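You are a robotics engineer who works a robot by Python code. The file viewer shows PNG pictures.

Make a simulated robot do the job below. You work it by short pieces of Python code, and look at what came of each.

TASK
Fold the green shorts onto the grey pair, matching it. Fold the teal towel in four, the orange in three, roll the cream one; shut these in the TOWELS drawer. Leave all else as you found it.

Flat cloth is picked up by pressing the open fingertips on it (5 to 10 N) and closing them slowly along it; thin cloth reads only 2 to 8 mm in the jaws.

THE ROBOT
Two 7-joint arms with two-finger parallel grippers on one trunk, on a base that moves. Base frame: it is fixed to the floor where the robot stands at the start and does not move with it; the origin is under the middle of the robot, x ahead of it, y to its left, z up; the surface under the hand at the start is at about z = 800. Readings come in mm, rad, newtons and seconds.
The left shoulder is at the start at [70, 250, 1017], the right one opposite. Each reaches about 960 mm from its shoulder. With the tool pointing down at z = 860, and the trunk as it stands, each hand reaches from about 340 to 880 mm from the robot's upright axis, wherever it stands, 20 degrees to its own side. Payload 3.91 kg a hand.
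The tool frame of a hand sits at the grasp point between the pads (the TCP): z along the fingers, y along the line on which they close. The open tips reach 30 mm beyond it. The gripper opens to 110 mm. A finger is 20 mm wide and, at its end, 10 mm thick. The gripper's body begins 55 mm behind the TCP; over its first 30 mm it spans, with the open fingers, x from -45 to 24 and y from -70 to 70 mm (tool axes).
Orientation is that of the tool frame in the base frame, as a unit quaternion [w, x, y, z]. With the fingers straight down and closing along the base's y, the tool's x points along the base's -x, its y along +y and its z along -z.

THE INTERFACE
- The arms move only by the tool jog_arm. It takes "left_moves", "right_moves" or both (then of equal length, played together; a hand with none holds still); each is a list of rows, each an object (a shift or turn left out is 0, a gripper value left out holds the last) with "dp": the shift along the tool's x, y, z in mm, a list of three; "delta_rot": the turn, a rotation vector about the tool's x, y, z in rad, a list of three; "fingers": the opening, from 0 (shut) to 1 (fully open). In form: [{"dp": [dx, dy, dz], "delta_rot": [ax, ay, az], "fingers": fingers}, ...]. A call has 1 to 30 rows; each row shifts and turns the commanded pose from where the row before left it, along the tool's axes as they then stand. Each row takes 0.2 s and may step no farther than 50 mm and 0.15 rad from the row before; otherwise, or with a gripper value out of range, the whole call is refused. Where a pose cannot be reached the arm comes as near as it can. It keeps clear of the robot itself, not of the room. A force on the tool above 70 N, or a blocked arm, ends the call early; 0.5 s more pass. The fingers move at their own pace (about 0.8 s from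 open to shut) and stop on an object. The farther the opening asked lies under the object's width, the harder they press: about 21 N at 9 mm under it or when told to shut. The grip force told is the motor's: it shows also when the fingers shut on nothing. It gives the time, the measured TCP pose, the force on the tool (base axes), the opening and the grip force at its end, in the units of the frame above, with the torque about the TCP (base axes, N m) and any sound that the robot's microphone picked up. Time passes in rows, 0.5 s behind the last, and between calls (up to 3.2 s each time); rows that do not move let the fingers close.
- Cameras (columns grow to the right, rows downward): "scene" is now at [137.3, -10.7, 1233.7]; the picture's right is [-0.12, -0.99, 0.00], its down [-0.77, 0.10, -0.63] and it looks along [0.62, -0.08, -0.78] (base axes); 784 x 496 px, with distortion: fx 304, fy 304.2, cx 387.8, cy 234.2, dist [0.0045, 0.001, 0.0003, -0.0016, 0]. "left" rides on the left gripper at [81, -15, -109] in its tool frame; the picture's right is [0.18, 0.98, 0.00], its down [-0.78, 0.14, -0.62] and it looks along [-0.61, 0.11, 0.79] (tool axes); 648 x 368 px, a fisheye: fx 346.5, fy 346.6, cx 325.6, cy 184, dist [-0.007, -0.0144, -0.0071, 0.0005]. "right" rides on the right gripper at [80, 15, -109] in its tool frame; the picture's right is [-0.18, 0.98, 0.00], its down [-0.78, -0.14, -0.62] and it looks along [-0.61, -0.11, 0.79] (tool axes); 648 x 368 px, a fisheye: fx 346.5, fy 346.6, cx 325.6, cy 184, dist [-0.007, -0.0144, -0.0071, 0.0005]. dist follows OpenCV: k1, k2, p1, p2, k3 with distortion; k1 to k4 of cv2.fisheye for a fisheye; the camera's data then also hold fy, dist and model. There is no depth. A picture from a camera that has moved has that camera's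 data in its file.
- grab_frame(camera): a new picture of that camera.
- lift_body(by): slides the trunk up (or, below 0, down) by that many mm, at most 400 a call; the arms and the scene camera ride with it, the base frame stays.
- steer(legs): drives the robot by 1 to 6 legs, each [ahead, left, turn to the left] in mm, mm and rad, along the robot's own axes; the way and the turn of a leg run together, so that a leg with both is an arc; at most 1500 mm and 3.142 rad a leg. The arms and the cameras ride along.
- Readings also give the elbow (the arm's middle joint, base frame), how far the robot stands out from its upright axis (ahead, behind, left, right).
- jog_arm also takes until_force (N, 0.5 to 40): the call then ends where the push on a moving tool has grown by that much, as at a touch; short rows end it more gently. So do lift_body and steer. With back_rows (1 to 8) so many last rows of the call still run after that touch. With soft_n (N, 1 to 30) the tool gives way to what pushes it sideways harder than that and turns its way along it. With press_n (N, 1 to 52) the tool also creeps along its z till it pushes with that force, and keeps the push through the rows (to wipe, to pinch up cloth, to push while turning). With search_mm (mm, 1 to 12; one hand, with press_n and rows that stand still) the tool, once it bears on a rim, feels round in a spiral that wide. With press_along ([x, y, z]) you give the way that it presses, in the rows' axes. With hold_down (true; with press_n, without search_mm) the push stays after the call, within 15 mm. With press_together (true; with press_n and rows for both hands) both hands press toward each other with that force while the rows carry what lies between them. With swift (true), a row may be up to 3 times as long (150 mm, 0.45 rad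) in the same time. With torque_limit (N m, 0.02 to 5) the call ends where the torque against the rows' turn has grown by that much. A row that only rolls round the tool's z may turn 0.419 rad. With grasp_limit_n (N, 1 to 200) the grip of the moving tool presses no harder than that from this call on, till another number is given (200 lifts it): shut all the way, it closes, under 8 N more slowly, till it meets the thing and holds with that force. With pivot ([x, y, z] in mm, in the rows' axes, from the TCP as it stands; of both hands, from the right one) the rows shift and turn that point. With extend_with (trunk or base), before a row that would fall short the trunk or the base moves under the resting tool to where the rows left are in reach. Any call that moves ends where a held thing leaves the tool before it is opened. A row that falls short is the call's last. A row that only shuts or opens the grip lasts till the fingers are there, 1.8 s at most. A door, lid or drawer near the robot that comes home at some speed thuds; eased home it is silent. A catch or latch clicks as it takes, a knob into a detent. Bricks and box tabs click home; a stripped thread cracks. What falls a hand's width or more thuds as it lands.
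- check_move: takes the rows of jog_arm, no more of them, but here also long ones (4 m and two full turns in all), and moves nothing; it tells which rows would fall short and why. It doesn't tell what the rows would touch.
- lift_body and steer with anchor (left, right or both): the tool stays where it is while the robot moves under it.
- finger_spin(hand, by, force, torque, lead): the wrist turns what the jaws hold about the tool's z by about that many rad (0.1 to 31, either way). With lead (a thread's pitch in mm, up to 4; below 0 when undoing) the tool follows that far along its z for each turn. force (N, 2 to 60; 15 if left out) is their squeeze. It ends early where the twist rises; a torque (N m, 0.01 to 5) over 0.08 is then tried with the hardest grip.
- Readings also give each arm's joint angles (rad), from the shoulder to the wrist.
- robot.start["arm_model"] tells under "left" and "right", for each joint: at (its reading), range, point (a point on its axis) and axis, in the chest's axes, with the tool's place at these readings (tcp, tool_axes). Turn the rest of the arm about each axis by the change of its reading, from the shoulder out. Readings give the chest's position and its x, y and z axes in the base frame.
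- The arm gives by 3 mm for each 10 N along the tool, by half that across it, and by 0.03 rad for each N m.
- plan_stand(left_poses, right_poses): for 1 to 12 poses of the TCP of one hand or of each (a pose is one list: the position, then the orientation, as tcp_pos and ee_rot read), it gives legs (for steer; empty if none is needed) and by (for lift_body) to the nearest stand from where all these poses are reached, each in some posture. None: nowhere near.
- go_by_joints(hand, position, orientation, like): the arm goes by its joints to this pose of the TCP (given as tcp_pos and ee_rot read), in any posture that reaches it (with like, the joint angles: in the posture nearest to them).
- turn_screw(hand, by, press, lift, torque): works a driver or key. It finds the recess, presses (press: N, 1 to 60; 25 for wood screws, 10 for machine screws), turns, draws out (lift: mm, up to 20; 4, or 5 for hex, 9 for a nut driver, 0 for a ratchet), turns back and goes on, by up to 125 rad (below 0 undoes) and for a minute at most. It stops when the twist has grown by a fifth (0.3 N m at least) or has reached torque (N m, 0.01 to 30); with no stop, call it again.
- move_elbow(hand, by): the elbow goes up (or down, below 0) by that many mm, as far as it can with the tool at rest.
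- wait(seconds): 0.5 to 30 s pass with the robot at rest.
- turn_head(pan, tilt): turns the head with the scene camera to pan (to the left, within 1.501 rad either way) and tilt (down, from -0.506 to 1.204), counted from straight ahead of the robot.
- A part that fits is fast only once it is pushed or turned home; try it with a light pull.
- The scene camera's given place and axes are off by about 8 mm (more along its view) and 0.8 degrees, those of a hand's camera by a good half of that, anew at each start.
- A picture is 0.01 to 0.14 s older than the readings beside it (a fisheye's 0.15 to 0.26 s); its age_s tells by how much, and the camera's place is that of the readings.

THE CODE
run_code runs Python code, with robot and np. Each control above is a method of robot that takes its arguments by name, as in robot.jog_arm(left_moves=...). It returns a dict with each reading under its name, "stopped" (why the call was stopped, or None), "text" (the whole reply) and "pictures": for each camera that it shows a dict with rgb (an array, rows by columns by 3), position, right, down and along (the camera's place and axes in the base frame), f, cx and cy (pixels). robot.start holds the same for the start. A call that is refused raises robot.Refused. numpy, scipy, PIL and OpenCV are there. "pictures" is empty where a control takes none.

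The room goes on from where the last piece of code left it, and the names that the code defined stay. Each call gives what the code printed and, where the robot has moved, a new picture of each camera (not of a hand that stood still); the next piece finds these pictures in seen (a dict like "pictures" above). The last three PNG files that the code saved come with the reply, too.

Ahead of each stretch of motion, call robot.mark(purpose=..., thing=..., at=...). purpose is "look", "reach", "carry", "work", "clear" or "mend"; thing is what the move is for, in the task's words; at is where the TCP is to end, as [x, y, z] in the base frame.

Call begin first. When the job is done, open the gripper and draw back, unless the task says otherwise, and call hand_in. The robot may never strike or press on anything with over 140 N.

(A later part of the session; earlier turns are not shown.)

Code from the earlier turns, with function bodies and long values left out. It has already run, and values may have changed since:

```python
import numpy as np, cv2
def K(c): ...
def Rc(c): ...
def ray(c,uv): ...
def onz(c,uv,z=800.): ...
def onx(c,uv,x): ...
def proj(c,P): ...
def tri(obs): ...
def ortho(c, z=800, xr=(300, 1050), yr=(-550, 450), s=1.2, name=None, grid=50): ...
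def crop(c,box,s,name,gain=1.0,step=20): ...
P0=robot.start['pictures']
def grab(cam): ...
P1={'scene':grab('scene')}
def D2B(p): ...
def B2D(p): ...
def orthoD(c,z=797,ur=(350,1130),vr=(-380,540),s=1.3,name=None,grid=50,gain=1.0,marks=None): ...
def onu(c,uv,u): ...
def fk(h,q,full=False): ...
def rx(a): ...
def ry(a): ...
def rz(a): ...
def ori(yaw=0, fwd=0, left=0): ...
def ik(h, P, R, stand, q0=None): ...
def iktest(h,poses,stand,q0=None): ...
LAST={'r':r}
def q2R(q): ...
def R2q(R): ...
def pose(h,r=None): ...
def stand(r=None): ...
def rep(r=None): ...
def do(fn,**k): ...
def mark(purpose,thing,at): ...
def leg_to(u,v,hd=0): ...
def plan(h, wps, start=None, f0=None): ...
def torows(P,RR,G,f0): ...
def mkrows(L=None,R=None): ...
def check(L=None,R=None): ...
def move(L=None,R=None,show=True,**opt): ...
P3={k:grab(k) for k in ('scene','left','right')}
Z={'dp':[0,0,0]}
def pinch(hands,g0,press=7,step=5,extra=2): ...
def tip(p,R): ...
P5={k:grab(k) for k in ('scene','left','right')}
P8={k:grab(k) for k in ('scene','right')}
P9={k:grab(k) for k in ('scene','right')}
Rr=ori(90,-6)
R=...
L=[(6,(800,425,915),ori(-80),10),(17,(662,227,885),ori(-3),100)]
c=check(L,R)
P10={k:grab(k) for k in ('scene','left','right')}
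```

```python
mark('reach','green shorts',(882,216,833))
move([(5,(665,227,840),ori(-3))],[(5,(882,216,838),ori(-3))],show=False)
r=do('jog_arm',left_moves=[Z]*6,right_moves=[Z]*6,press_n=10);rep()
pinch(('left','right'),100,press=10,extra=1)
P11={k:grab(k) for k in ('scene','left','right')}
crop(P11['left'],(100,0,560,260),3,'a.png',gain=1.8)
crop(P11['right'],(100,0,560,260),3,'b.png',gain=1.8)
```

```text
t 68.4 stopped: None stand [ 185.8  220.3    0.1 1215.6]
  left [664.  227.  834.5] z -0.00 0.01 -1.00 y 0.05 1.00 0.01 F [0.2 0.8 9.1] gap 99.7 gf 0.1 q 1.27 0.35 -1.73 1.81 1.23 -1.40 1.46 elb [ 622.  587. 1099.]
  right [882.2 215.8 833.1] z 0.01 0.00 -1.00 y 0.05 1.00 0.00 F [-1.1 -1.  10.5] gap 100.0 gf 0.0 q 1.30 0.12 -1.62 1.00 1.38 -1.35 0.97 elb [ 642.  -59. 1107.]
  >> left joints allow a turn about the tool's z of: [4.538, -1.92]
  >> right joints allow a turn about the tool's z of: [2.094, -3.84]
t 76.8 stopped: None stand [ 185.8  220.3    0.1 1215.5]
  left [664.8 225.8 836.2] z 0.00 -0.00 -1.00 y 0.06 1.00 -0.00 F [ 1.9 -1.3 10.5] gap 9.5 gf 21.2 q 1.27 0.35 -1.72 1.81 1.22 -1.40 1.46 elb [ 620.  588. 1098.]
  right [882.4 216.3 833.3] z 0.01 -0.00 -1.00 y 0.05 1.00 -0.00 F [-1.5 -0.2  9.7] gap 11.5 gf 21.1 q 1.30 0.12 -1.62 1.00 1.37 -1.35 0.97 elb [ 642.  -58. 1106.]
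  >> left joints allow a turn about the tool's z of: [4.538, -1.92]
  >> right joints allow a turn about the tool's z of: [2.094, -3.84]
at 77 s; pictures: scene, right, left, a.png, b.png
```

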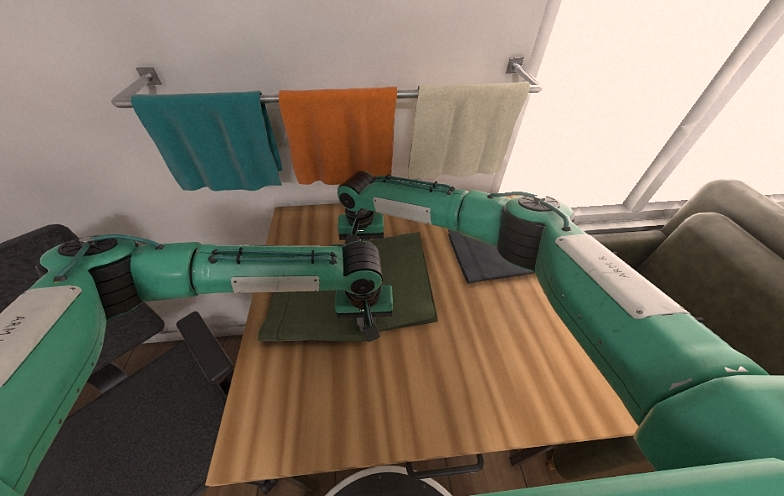

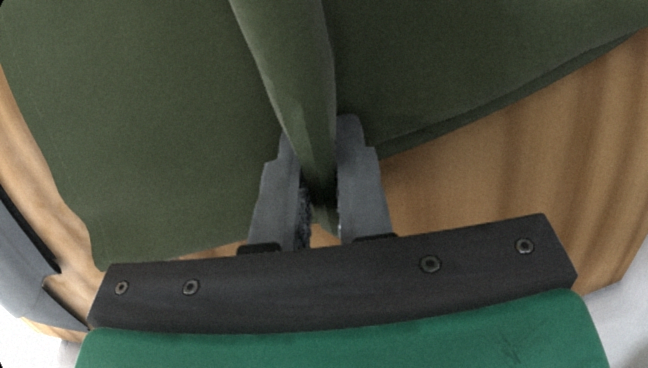

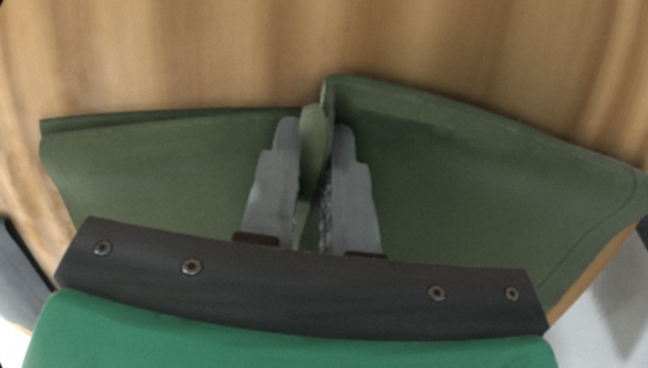

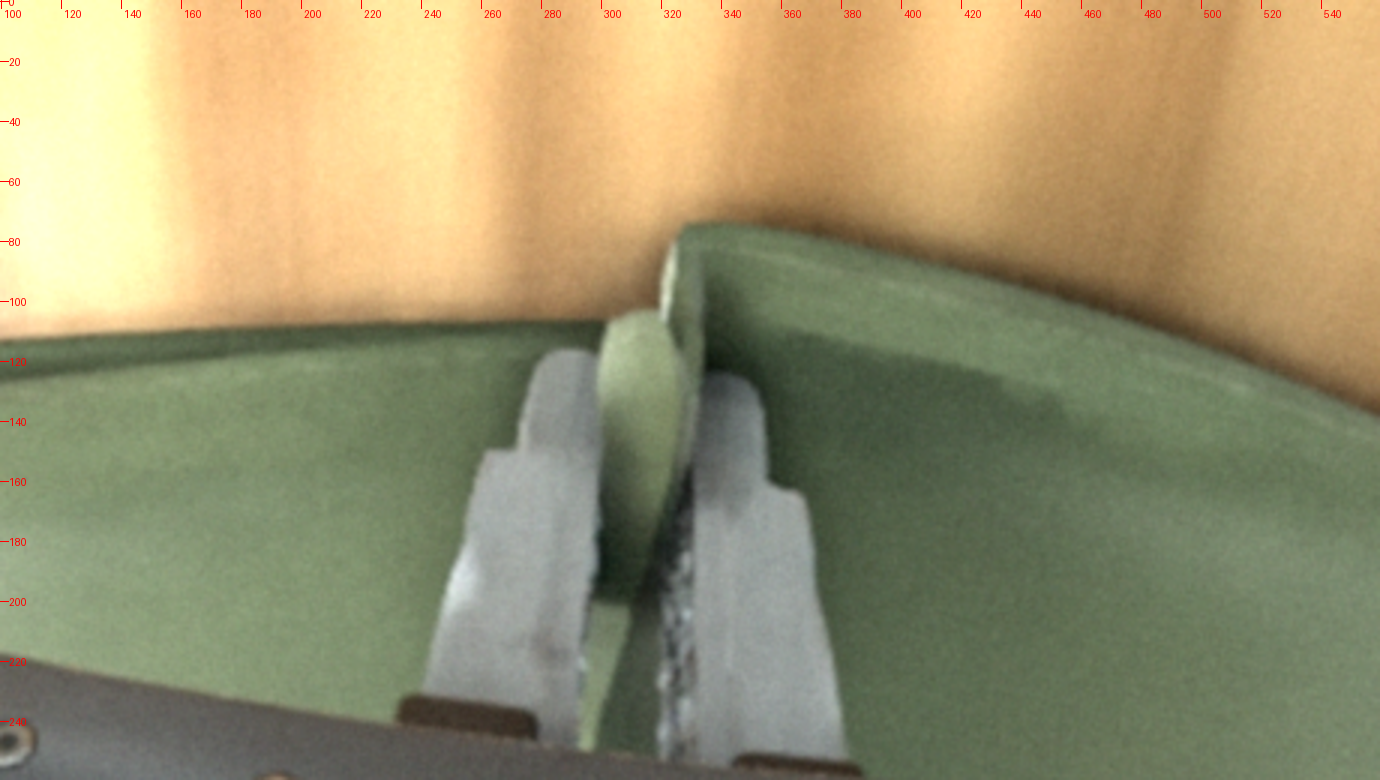

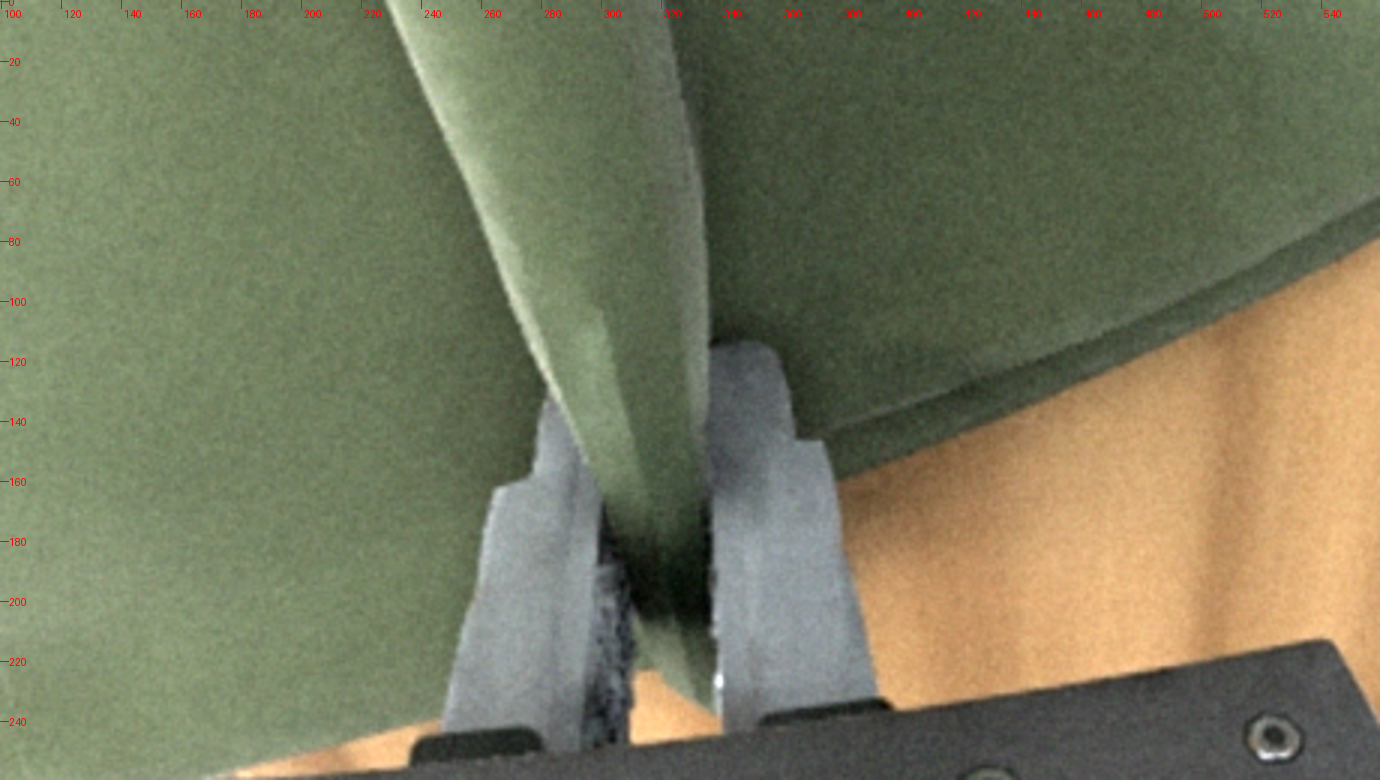

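```python
mark('carry','green shorts',(882,216,960))
L=[(8,(664,226,960))];R=[(8,(883,216,958))]
move(L,R)
P12={k:grab(k) for k in ('scene','left','right')}
crop(P12['scene'],(230,190,480,370),5,'a.png',gain=2.0)
```

```text
t 78.7 stopped: None stand [ 185.8  220.3    0.1 1215.3]
  left [663.8 227.6 955. ] z 0.00 0.00 -1.00 y 0.06 1.00 0.00 F [ 1.9  0.1 -0.7] gap 8.4 gf 19.0 q 1.42 0.38 -1.59 1.93 1.41 -1.55 1.50 elb [ 632.  597. 1160.]
  right [882.6 214.7 953.1] z 0.01 -0.00 -1.00 y 0.05 1.00 -0.00 F [-2.2  0.3 -0.8] gap 11.2 gf 21.0 q 1.45 0.17 -1.55 1.14 1.46 -1.51 1.03 elb [ 652.  -80. 1168.]
  >> left joints allow a turn about the tool's z of: [4.363, -1.571]
  >> right joints allow a turn about the tool's z of: [1.92, -4.014]
at 79 s; pictures: scene, right, left, a.png
```

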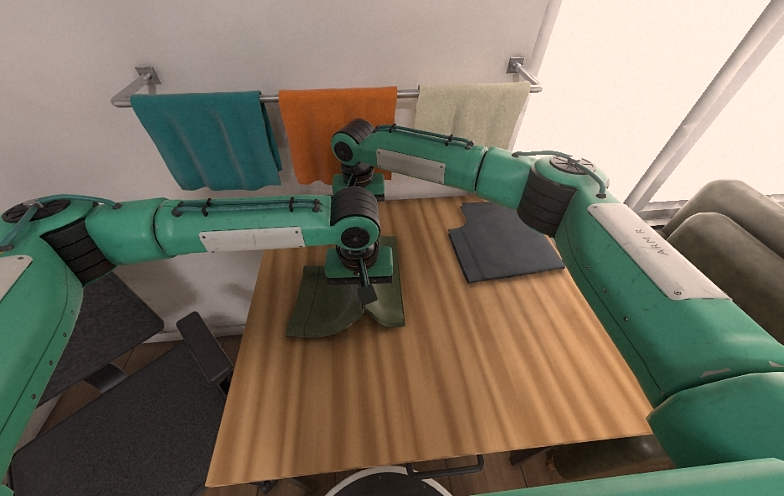

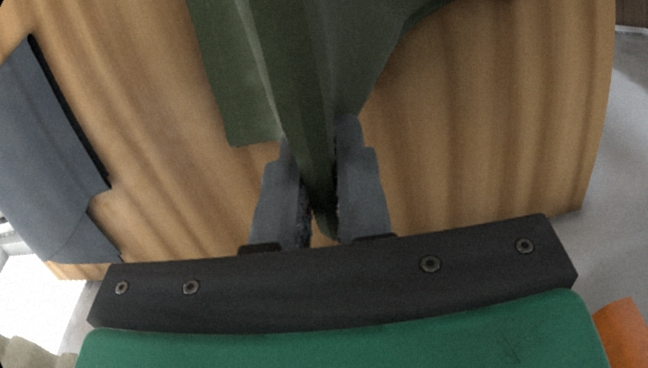

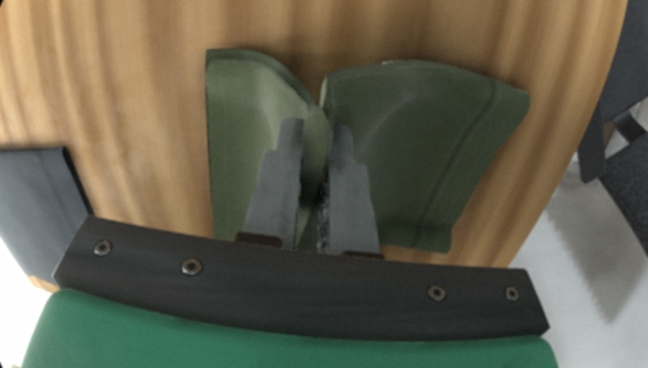

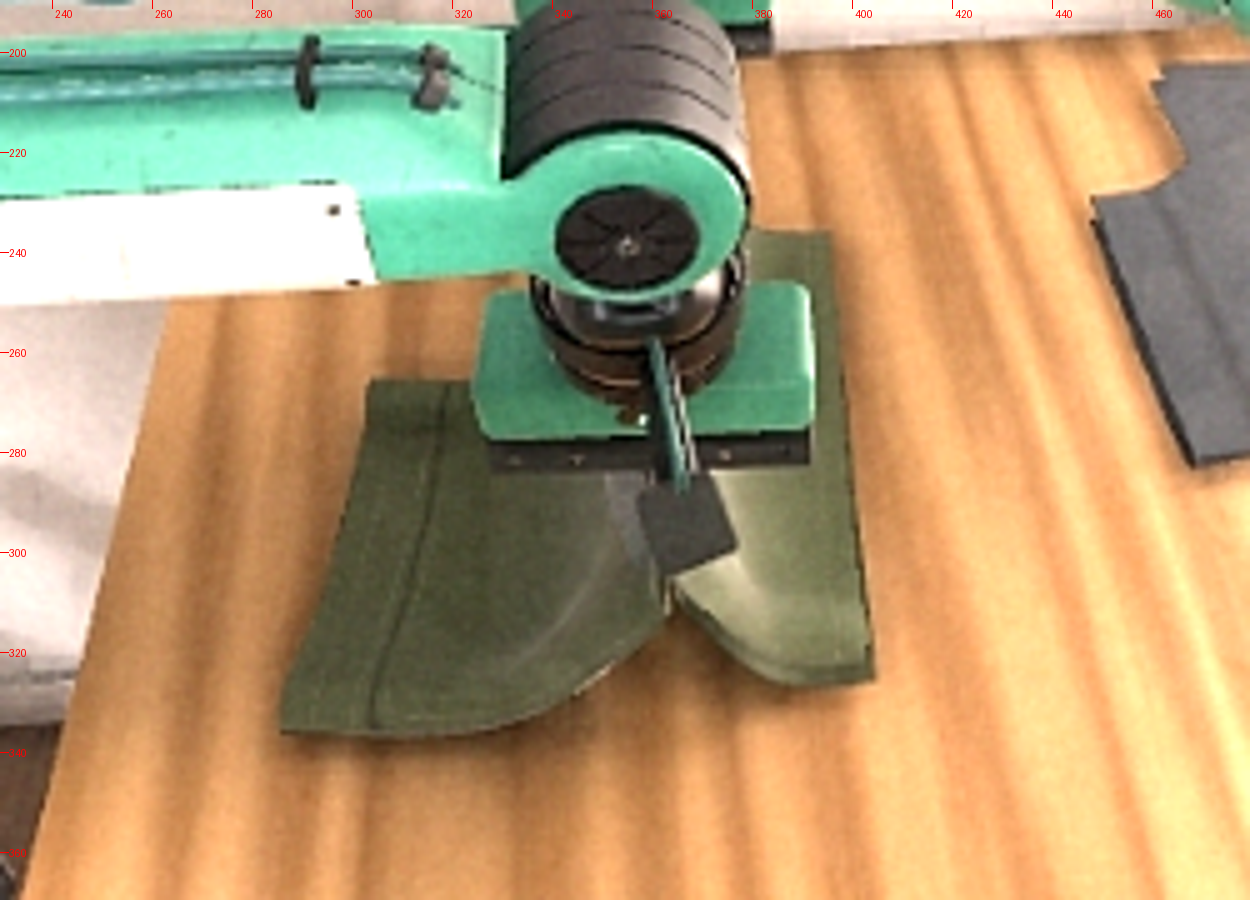

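```python
for nm,c,pts in [('L12',P12['left'],[(65,148)]),('R12',P12['right'],[(29,34),(110,186),(123,262)]),('S12',P12['scene'],[(467.5,282),(565,268),(448,229),(462,202)]),('S3',P3['scene'],[(454,243),(541,231.5),(439,199.5),(453,179),(503,177.5)]),('S0',P0['scene'],[(451,151.5),(567,155),(450,108.5),(475.5,92)]),('R0',P0['right'],[(139,205)])]:
    for z in (800,810): print(nm,z,B2D(onz(c,pts,z)).round()[:,:2].tolist())
print(B2D(tri([(P12['scene'],(448,229)),(P0['scene'],(450,108.5)),(P3['scene'],(439,199.5)),(P12['right'],(107,188))])[0]))
er=np.array([0.089,-0.996,0]);ef=np.array([0.996,0.089,0])
G0=np.array([755,-35,0.])
def lay(s,z,fwd,left):
    RLh=ori(5,0,left);RRh=ori(5,fwd,left)
    n=G0+s*er+29*ef+[0,0,z]
    return (tip(n,RLh),RLh),(tip(n+218*ef,RRh),RRh)
seq=[lay(-10,1065,18,0),lay(-10,1036,18,0),lay(110,920,15,10),lay(229,828,8,30),lay(300,850,8,35)]
for st in [(290,10,-20,1216),(300,0,-15,1216)]:
    print(st)
    iktest('left',[s[0] for s in seq],st,LAST['r']['left_joint angles']);iktest('right',[s[1] for s in seq],st,LAST['r']['right_joint angles'])
```

```text
L12 800 [[773.0, -51.0]]
L12 810 [[766.0, -41.0]]
R12 800 [[755.0, -53.0], [952.0, -50.0], [1075.0, -124.0]]
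R12 810 [[756.0, -42.0], [946.0, -39.0], [1065.0, -110.0]]
S12 800 [[757.0, -37.0], [776.0, -306.0], [949.0, -32.0], [1066.0, -107.0]]
S12 810 [[751.0, -33.0], [769.0, -298.0], [939.0, -28.0], [1055.0, -102.0]]
S3 800 [[755.0, -36.0], [775.0, -304.0], [950.0, -35.0], [1057.0, -109.0], [1048.0, -290.0]]
S3 810 [[746.0, -32.0], [766.0, -296.0], [938.0, -31.0], [1043.0, -104.0], [1035.0, -282.0]]
S0 800 [[752.0, -38.0], [776.0, -305.0], [949.0, -33.0], [1054.0, -106.0]]
S0 810 [[738.0, -36.0], [762.0, -298.0], [930.0, -32.0], [1033.0, -103.0]]
R0 800 [[786.0, -316.0]]
R0 810 [[777.0, -308.0]]
[940.4 -32.5 810. ]
(290, 10, -20, 1216)
left [ 783.   -22.5 1095. ] err 0 0.00 q 1.62 0.70 -1.43 2.08 1.69 -1.70 1.83 elbow [ 825.  342. 1235.]
left [ 783.   -22.5 1066. ] err 0 0.00 q 1.57 0.70 -1.47 2.09 1.63 -1.66 1.83 elbow [ 825.  344. 1221.]
left [ 793.7 -147.2  949.5] err 0 0.00 q 1.45 0.30 -1.64 1.69 1.48 -1.65 1.84 elbow [ 839.  186. 1171.]
left [ 804.3 -275.5  854. ] err 0 0.00 q 1.32 -0.27 -1.79 0.81 1.44 -1.82 1.55 elbow [ 747.  -19. 1119.]
left [ 810.6 -348.4  874.6] err 31 0.14 q 1.27 -0.37 -1.57 0.66 1.20 -1.88 1.47 elbow [ 716.  -50. 1109.]
right [ 990.9   -3.1 1093.5] err 0 0.00 q 1.65 -0.25 -1.52 0.93 1.38 -1.43 0.76 elbow [ 671. -265. 1248.]
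right [ 990.9   -3.1 1064.5] err 0 0.00 q 1.61 -0.25 -1.55 0.95 1.36 -1.40 0.78 elbow [ 672. -267. 1233.]
right [1003.  -127.6  948.5] err 0 0.00 q 1.40 0.01 -1.53 1.01 1.39 -1.20 0.59 elbow [ 648. -368. 1153.]
right [1017.2 -256.   853.7] err 0 0.00 q 1.22 0.05 -1.27 0.54 1.68 -1.23 -0.06 elbow [ 627. -376. 1085.]
right [1023.5 -328.9  874.3] err 1 0.00 q 1.30 -0.04 -1.18 0.10 1.79 -1.37 -0.39 elbow [ 648. -345. 1119.]
(300, 0, -15, 1216)
left [ 783.   -22.5 1095. ] err 0 0.00 q 1.62 0.61 -1.44 2.05 1.68 -1.70 1.80 elbow [ 817.  343. 1236.]
left [ 783.   -22.5 1066. ] err 0 0.00 q 1.57 0.61 -1.47 2.06 1.63 -1.66 1.80 elbow [ 817.  345. 1221.]
left [ 793.7 -147.2  949.5] err 0 0.00 q 1.46 0.21 -1.65 1.66 1.48 -1.66 1.81 elbow [ 830.  187. 1171.]
left [ 804.3 -275.5  854. ] err 0 0.00 q 1.31 -0.37 -1.81 0.76 1.43 -1.82 1.52 elbow [ 734.  -21. 1119.]
left [ 810.6 -348.4  874.6] err 43 0.20 q 1.26 -0.37 -1.57 0.79 1.19 -1.85 1.51 elbow [ 728.  -22. 1105.]
right [ 990.9   -3.1 1093.5] err 0 0.00 q 1.64 -0.12 -1.52 1.09 1.36 -1.46 0.87 elbow [ 702. -292. 1248.]
right [ 990.9   -3.1 1064.5] err 0 0.00 q 1.61 -0.12 -1.55 1.10 1.34 -1.42 0.89 elbow [ 703. -294. 1233.]
right [1003.  -127.6  948.5] err 0 0.00 q 1.40 0.16 -1.54 1.18 1.36 -1.21 0.71 elbow [ 673. -400. 1153.]
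right [1017.2 -256.   853.7] err 0 0.00 q 1.18 0.26 -1.29 0.83 1.67 -1.18 0.10 elbow [ 634. -433. 1073.]
right [1023.5 -328.9  874.3] err 0 0.00 q 1.20 0.30 -1.21 0.67 1.78 -1.28 -0.10 elbow [ 631. -447. 1083.]
at 79 s; pictures: none, as the robot has not moved
```

```python
a=np.radians(4.5);er=np.array([np.sin(a),-np.cos(a),0]);ef=np.array([np.cos(a),np.sin(a),0])
G0=np.array([754,-36,0.])
def lay(s,z,fwd,left,du=0):
    RLh=ori(4.5,0,left);RRh=ori(4.5,fwd,left)
    n=G0+s*er+(29+du)*ef+[0,0,z]
    return (tip(n,RLh),RLh),(tip(n+217.5*ef,RRh),RRh)
w=lay(-25,1058,18,0,-6)
L=[(8,(680,205,1080),ori(-2)),(12,*w[0])]
R=[(8,(896,197,1078),ori(-2,6)),(12,*w[1])]
c=check(L,R)
if 'every row' in c['text']:
    mark('carry','green shorts',w[1][0])
    move(L,R)
    r=do('steer',legs=[leg_to(290,15,-20)],anchor='both');rep()
    r=do('turn_head',pan=0.1,tilt=0.8)
```

```text
check(20 rows): left hand would fall short: row 20 (row 20: the arm would meet the other arm; short by 5.0 mm and 0.0 rad; the last pose is in reach with the trunk moved by -150.0 mm; with extend_with the robot looks for a place from which the rows are in reach)
at 79 s; pictures: scene
```

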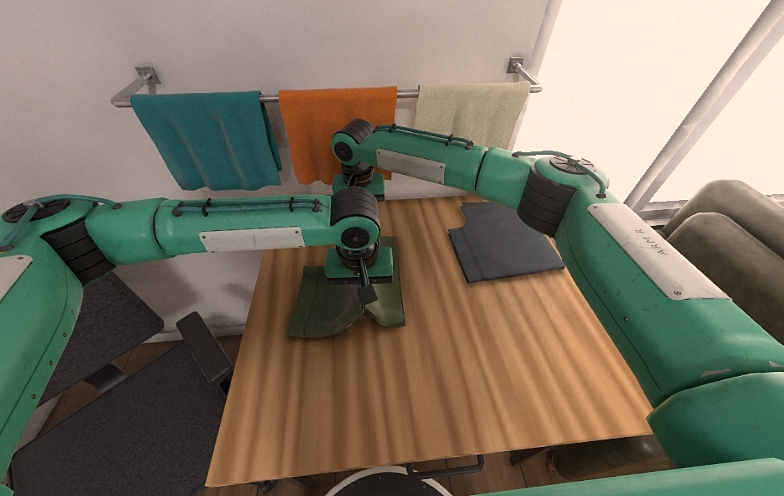

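```python
print('armchair',B2D(onz(P3['scene'],[(538,418),(548,430),(600,424),(660,415)],40)).round(), B2D(onz(P0['scene'],[(523,400),(540,404),(620,412)],30)).round())
print('legs',B2D(onz(P3['scene'],[(316,444),(501,420)],0)).round())
def segd(a,b,c,d):
    s=np.linspace(0,1,25)[:,None];A=a+(b-a)*s;C=c+(d-c)*s
    return np.sqrt(((A[:,None]-C[None])**2).sum(-1)).min()
def armclear(pl,PL,pr,PR):
    sl=[(pl[1],pl[3]),(pl[3],pl[5]),(pl[5],PL)];sr=[(pr[1],pr[3]),(pr[3],pr[5]),(pr[5],PR)]
    return min(segd(*x,*y) for x in sl for y in sr)
def two(wl,wr,st,ql=None,qr=None):
    ql,el,erl,pl=ik('left',*wl,st,ql if ql is not None else LAST['r']['left_joint angles']);qr,e2,er2,pr=ik('right',*wr,st,qr if qr is not None else LAST['r']['right_joint angles'])
    return max(el,e2),armclear(pl,wl[0],pr,wr[0]),ql,qr
print('now',two(pose('left'),pose('right'),stand())[:2],'failed pose',two(*lay(-25,1058,18,0,-6),stand())[:2])
def lay(s,z,fwd,lr,ll=0,du=0,fl=0):
    RLh=ori(4.5,fl,ll);RRh=ori(4.5,fwd,lr)
    n=G0+s*er+(29+du)*ef+[0,0,z]
    return (tip(n,RLh),RLh),(tip(n+217.5*ef,RRh),RRh)
for st in [(290,15,-10,1216),(290,15,0,1216),(230,-50,-5,1216),(230,-50,-12,1216),(330,30,-5,1216),(330,30,-12,1216),(330,30,5,1216)]:
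    out=[]
    for args in [(-10,1036,15,0,0),(229,828,5,25,0),(229,828,5,25,-10),(229,828,0,25,10)]:
        e,cl,ql,qr=two(*lay(*args),st);out.append('e%.0f c%.0f q2 %.2f|'%(e,cl,ql[1]))
    print(st,*out)
```

```text
armchair [[ 452. -428.   40.]
 [ 408. -449.   40.]
 [ 408. -665.   40.]
 [ 414. -926.   40.]] [[ 422. -417.   30.]
 [ 418. -474.   30.]
 [ 432. -744.   30.]]
legs [[ 460.  467.    0.]
 [ 467. -290.    0.]]
now (np.float64(3.9254071414302336e-05), np.float64(179.0637066362568)) failed pose (np.float64(0.0025048734954384163), np.float64(69.47933941221399))
(290, 15, -10, 1216) e0 c115 q2 0.46| e0 c123 q2 -0.17| e0 c159 q2 -0.06| e0 c79 q2 -0.29|
(290, 15, 0, 1216) e0 c128 q2 0.24| e6 c153 q2 -0.37| e0 c176 q2 -0.29| e25 c152 q2 -0.37|
(230, -50, -5, 1216) e0 c100 q2 0.49| e0 c117 q2 -0.14| e0 c153 q2 -0.04| e0 c64 q2 -0.26|
(230, -50, -12, 1216) e1 c79 q2 0.66| e2 c73 q2 0.03| e2 c110 q2 0.13| e12 c44 q2 -0.08|
(330, 30, -5, 1216) e0 c132 q2 0.30| e0 c145 q2 -0.32| e0 c179 q2 -0.21| e10 c127 q2 -0.37|
(330, 30, -12, 1216) e0 c124 q2 0.45| e0 c133 q2 -0.16| e0 c168 q2 -0.05| e0 c94 q2 -0.27|
(330, 30, 5, 1216) e0 c141 q2 0.10| e28 c202 q2 -0.37| e9 c203 q2 -0.37| e48 c206 q2 -0.37|
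at 79 s; pictures: none, as the robot has not moved
```

```python
def carryto(P,R,st_new):
    # pose to take now so that riding to st_new ends at (P,R)
    s=stand();dR=rz(s[2]-st_new[2])
    return dR@(np.array(P)-[st_new[0],st_new[1],0])+[s[0],s[1],0],dR@R
stn=(320,30,-6)
w=lay(-35,1058,16,0,0,du=-18)
wl=carryto(*w[0],stn);wr=carryto(*w[1],stn)
print(wl[0],wr[0])
L=[(6,(660,226,1050),ori(0)),(5,*wl)]
R=[(6,(875,226,1048),ori(0,6)),(5,*wr)]
c=check(L,R)
if 'every row' in c['text']:
    mark('carry','green shorts',w[1][0])
    move(L,R)
    r=do('steer',legs=[leg_to(*stn)]);rep()
    r=do('turn_head',pan=-0.15,tilt=0.8)
```

```text
[ 628.7  237.6 1088. ] [ 834.3  276.9 1086.8]
check(11 rows): every row is in reach
t 81.5 stopped: None stand [ 185.8  220.3    0.1 1213.2]
  left [ 629.6  237.  1088.1] z 0.00 0.00 -1.00 y -0.19 0.98 0.00 F [ 0.8  0.3 -1.5] gap 8.4 gf 18.5 q 1.61 0.39 -1.42 2.04 1.67 -1.71 1.84 elb [ 634.  603. 1229.]
  right [ 835.3  277.1 1087.1] z 0.27 0.03 -0.96 y -0.18 0.98 -0.02 F [-0.4 -0.  -0.7] gap 10.9 gf 20.6 q 1.64 0.16 -1.51 1.44 1.37 -1.54 1.09 elb [ 655.  -77. 1242.]
  >> left joints allow a turn about the tool's z of: [4.712, -1.222]
  >> right joints allow a turn about the tool's z of: [1.92, -4.014]
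t 91.3 stopped: None stand [ 319.    29.8   -5.7 1213. ]
  left [ 760.     0.4 1088.6] z 0.00 0.00 -1.00 y -0.08 1.00 0.00 F [ 0.5  0.  -1.4] gap 8.4 gf 18.7 q 1.60 0.39 -1.42 2.03 1.67 -1.71 1.84 elb [ 804.  364. 1229.]
  right [ 962.8   22.2 1085. ] z 0.34 -0.01 -0.94 y -0.08 1.00 -0.04 F [-21.6   4.8  -8.4] gap 10.9 gf 20.8 q 1.64 0.17 -1.53 1.50 1.31 -1.51 1.14 elb [ 753. -318. 1243.]
at 93 s; pictures: scene, right, left
```

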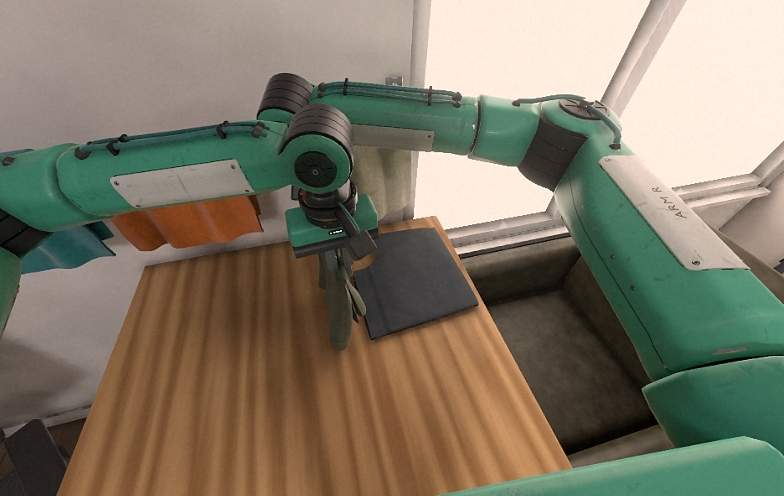

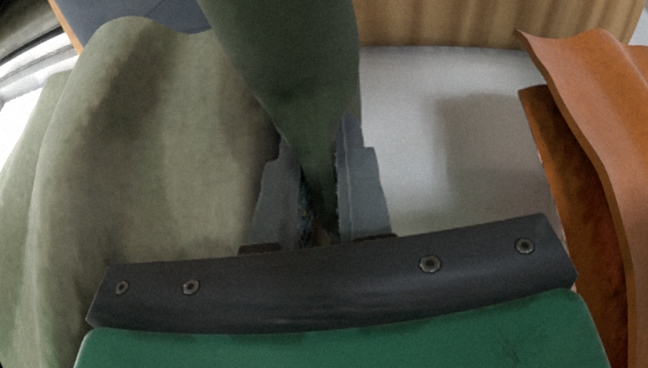

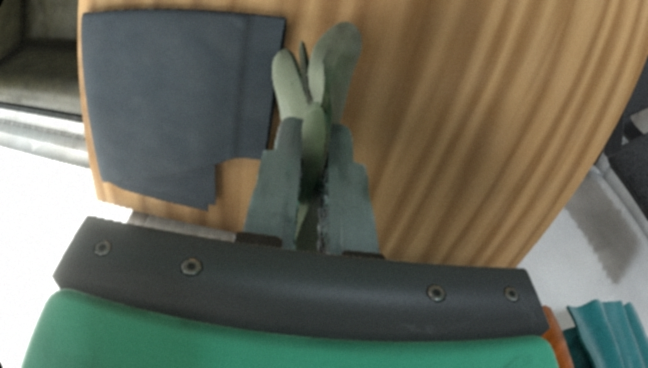

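```python
P13={k:grab(k) for k in ('scene','left','right')}
pl,Rl=pose('left');pr,Rr=pose('right')
mark('mend','green shorts',pr+[-35,0,0])
move([(4,pl+[-33,-2,0])],[(4,pr+[-33,-2,0])])
P14={k:grab(k) for k in ('scene','left','right')}
crop(P5['scene'],(100,50,330,200),6,'a.png',gain=1.3)
crop(P3['scene'],(135,35,330,170),7,'b.png',gain=1.3)
crop(P5['scene'],(380,45,560,180),7,'c.png',gain=1.0)
```

```text
t 94.0 stopped: None stand [ 319.1   30.    -5.8 1213.3]
  left [ 728.2   -2.  1087.6] z 0.00 0.00 -1.00 y -0.08 1.00 0.00 F [ 0.4  0.1 -1.4] gap 8.4 gf 18.8 q 1.61 0.37 -1.41 2.11 1.68 -1.70 1.94 elb [ 806.  355. 1230.]
  right [ 931.2   20.  1084.5] z 0.34 -0.01 -0.94 y -0.08 1.00 -0.04 F [-0.4 -0.  -0.6] gap 10.9 gf 20.5 q 1.64 0.21 -1.52 1.62 1.30 -1.55 1.22 elb [ 750. -330. 1242.]
  >> left joints allow a turn about the tool's z of: [4.887, -1.047]
  >> right joints allow a turn about the tool's z of: [2.094, -4.189]
at 95 s; pictures: scene, right, left, a.png, b.png, c.png
```

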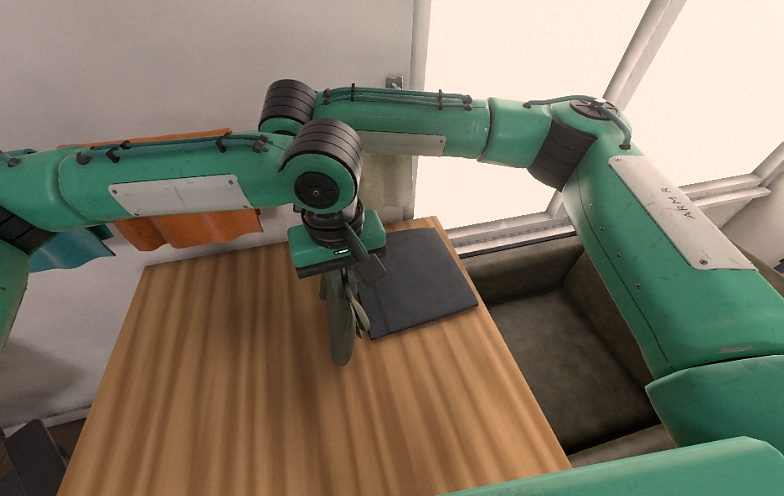

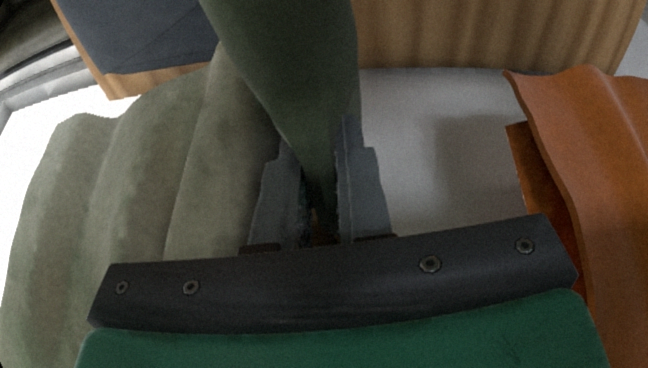

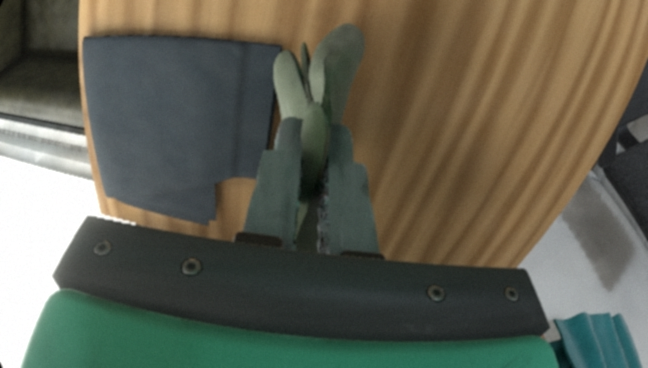

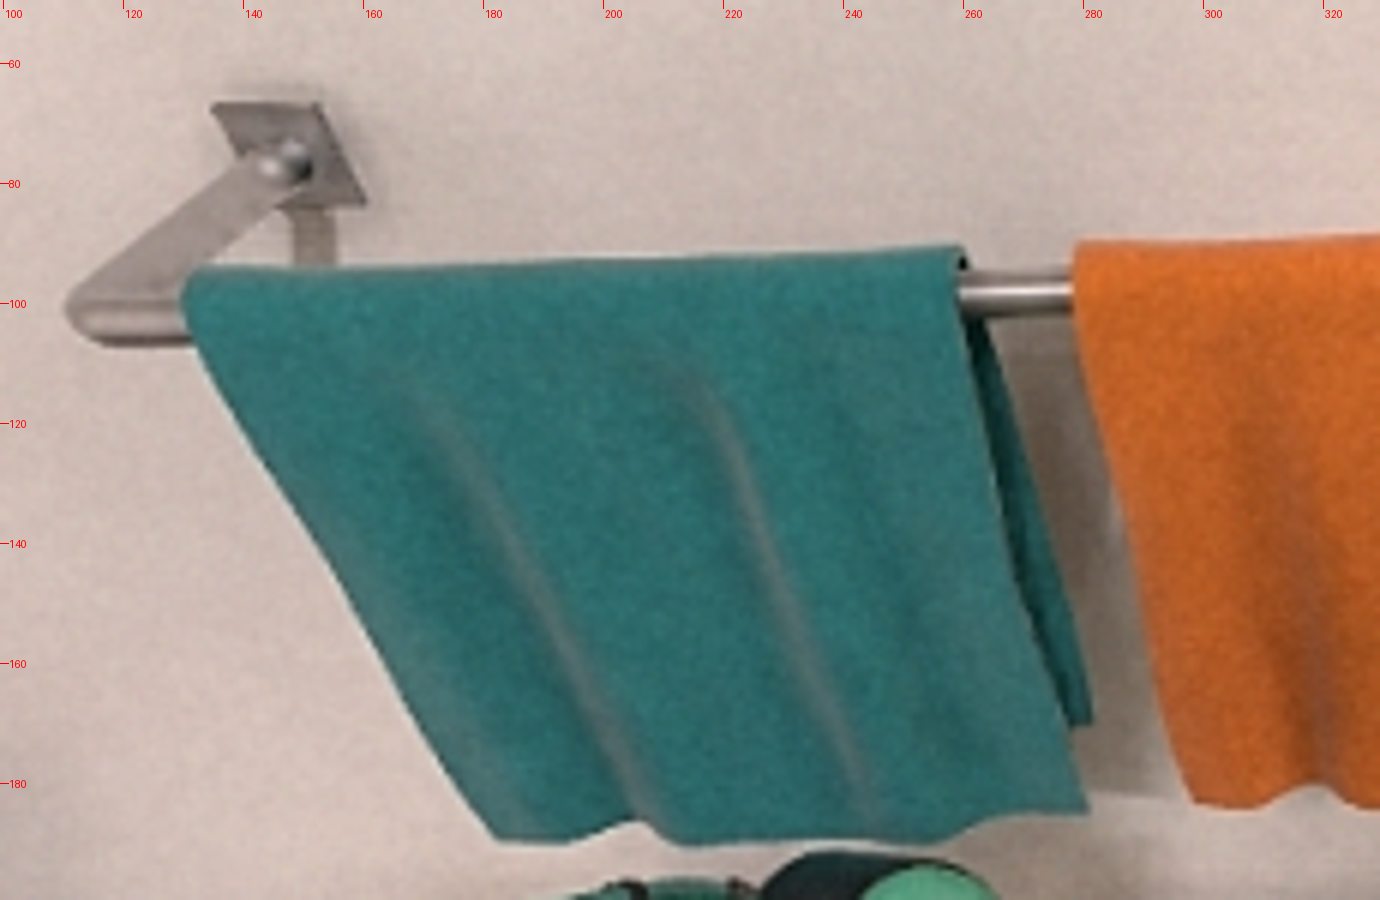

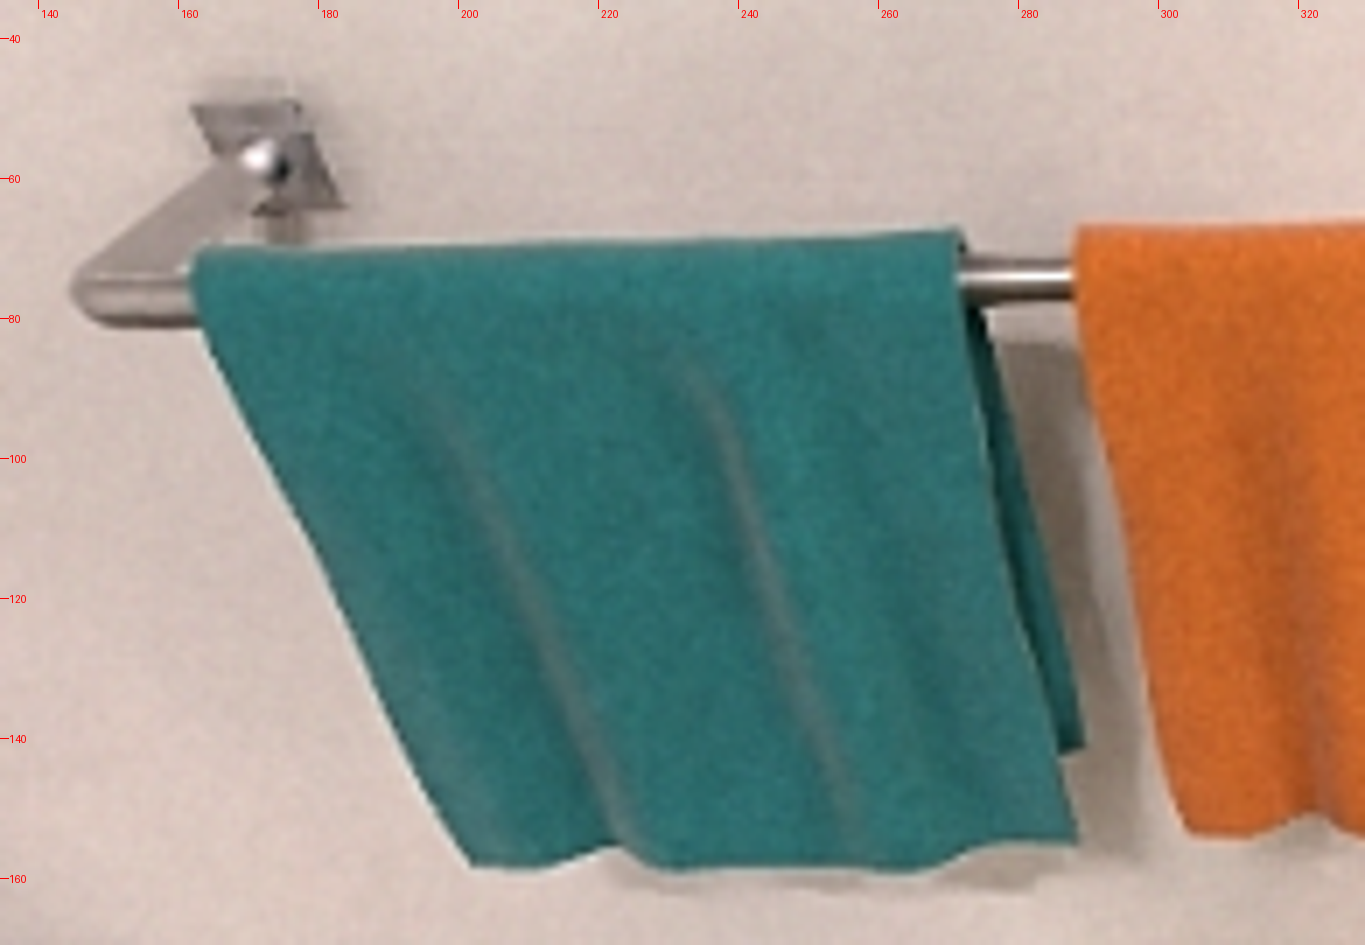

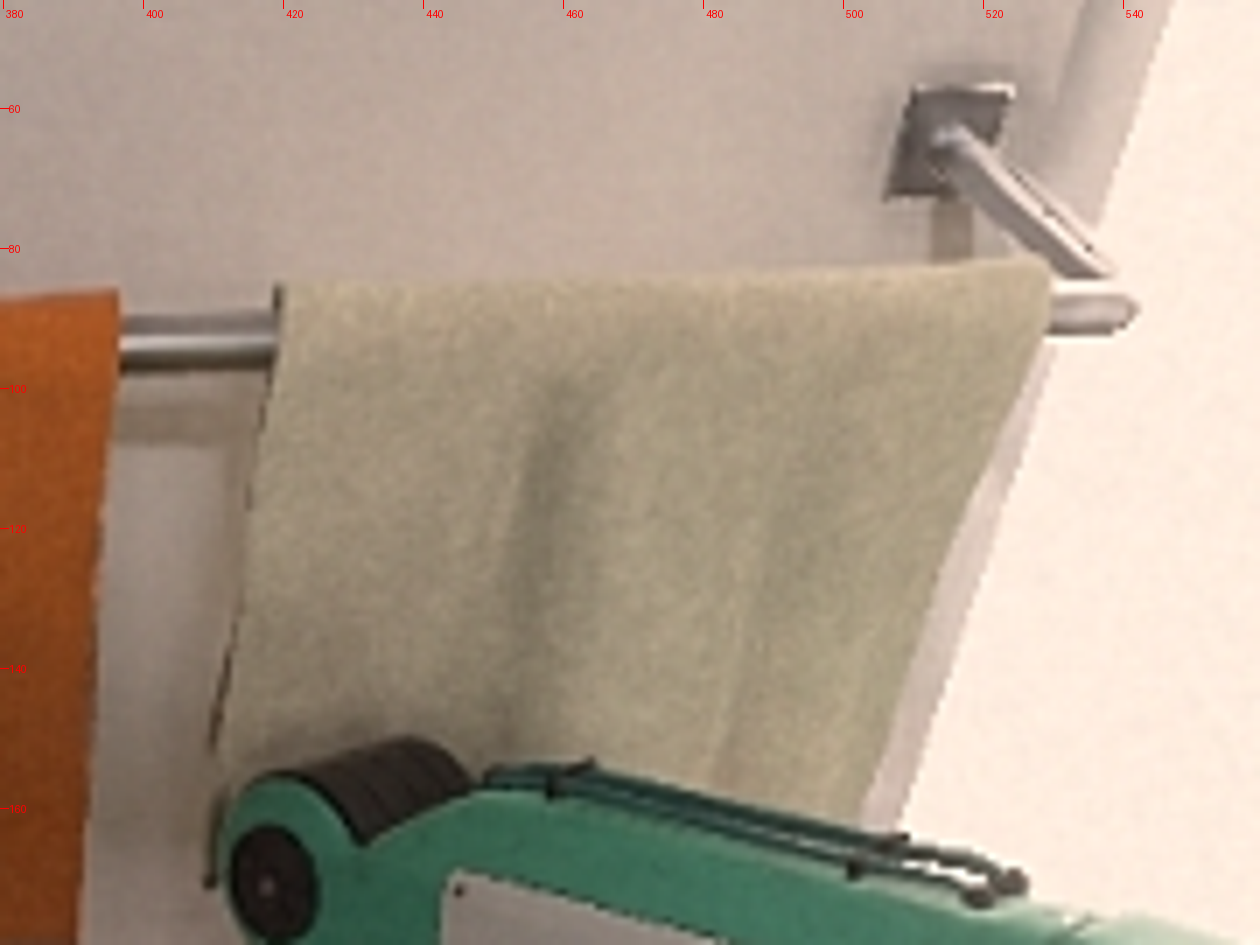

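```python
c1,c3,c5=P1['scene'],P3['scene'],P5['scene']
def T(name,obs):
    P,e=tri(obs);print(name,B2D(P),np.array(e));return B2D(P)
T('rail L',[(c1,(259.3,171)),(c3,(148,77)),(c5,(114.5,102))])
T('rail R',[(c1,(564,180.5)),(c3,(513,66.5)),(c5,(538.5,88.5))])
T('brk L',[(c1,(284.5,165)),(c3,(172.5,57)),(c5,(147,76))])
T('brk R',[(c1,(551,172)),(c3,(497,49)),(c5,(514.5,64.5))])
T('teal bl',[(c1,(272.5,235.5)),(c3,(202,158)),(c5,(182,189.5))])
T('teal br',[(c1,(338.5,241.5)),(c3,(288,155)),(c5,(280.5,184.5))])
T('teal br back',[(c1,(343,231)),(c3,(289,141)),(c5,(281,170))])
T('or bl',[(c1,(351.5,243)),(c3,(304,153)),(c5,(298,183))])
T('or br',[(c1,(427,250)),(c3,(386,152.5)),(c5,(391,180))])
T('or tl',[(c1,(350,173)),(c3,(288,71)),(c5,(278.3,95))])
T('or br R',[(c5,(391,180)),(P13['right'],(517,31)),(P14['right'],(503,71))])
T('or br back R',[(P13['right'],(518,90)),(P14['right'],(506,125)),(c1,(430,238))])
```

```text
rail L [ 964.2  666.1 1195.4] [2.1 1.3 0.9]
rail R [ 961.4 -172.8 1194. ] [3.  1.3 1.8]
brk L [1073.7  649.7 1204.5] [3.  2.3 0.6]
brk R [1085.1 -171.2 1201. ] [2.9 3.8 4.3]
teal bl [946.6 631.  998.2] [0.2 0.4 0.3]
teal br [945.4 406.5 996.9] [1.4 1.9 0.6]
teal br back [ 968.   400.9 1023.9] [1.5 0.3 1.3]
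or bl [950.  365.7 995.6] [0.4 0.7 0.5]
or br [934.5 140.7 998.1] [2.6 3.8 1.8]
or tl [ 952.3  361.2 1201.4] [2.5 1.4 1.1]
or br R [957.7 141.1 988.2] [4.4 2.7 2.5]
or br back R [ 980.9  137.8 1020.2] [0.3 0.1 0.3]
at 95 s; pictures: none, as the robot has not moved
```

```python
crop(P14['scene'],(290,230,410,380),7,'a.png',gain=1.7)
crop(P14['left'],(230,0,420,200),5,'b.png',gain=1.6)
T('waist corner',[(P14['scene'],(340,364)),(P14['left'],(348,24))])
T('hem corner',[(P14['scene'],(368,331)),(P14['left'],(281,50))])
def railclear(P,R):
    d=np.array([972-P[0],0,1195-P[2]]);z=R[:,2].copy();z[1]=0;z/=np.linalg.norm(z)
    return abs(d[0]*z[2]-d[2]*z[0]),-(d@z)
for args in [(-20,1048,28,0,0,-35,18),(0,1034,30,0,0,-25,18),(60,978,27,3,0,-10,16),(120,918,22,10,0,0,12),(180,865,14,18,0,0,6),(229,828,5,25,0,0,0)]:
    w=lay(*args);e,cl,ql,qr=two(*w,stand());print(args,w[1][0],'err %.0f clear %.0f'%(e,cl),np.array(railclear(*w[1])))
```

```text
waist corner [724.9  29.8 786.4] [5.8 5.8]
hem corner [759.9 -38.  835.5] [4. 4.]
(-20, 1048, 28, 0, 0, -35, 18) [ 949.2    0.5 1074.5] err 0 clear 155 [76.7 95.7]
(0, 1034, 30, 0, 0, -25, 18) [ 959.8  -18.6 1060. ] err 0 clear 146 [ 78.1 110.8]
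(60, 978, 27, 3, 0, -10, 16) [ 980.9  -78.7 1004.7] err 0 clear 145 [ 78.6 173.5]
(120, 918, 22, 10, 0, 0, 12) [ 997.9 -141.1  945.4] err 0 clear 146 [ 70.8 240.8]
(180, 865, 14, 18, 0, 0, 6) [1006.6 -205.1  892.7] err 0 clear 147 [ 43.2 301.2]
(229, 828, 5, 25, 0, 0, 0) [1015.1 -257.6  855.1] err 0 clear 139 [ 10.2 342.5]
at 95 s; pictures: a.png, b.png
```

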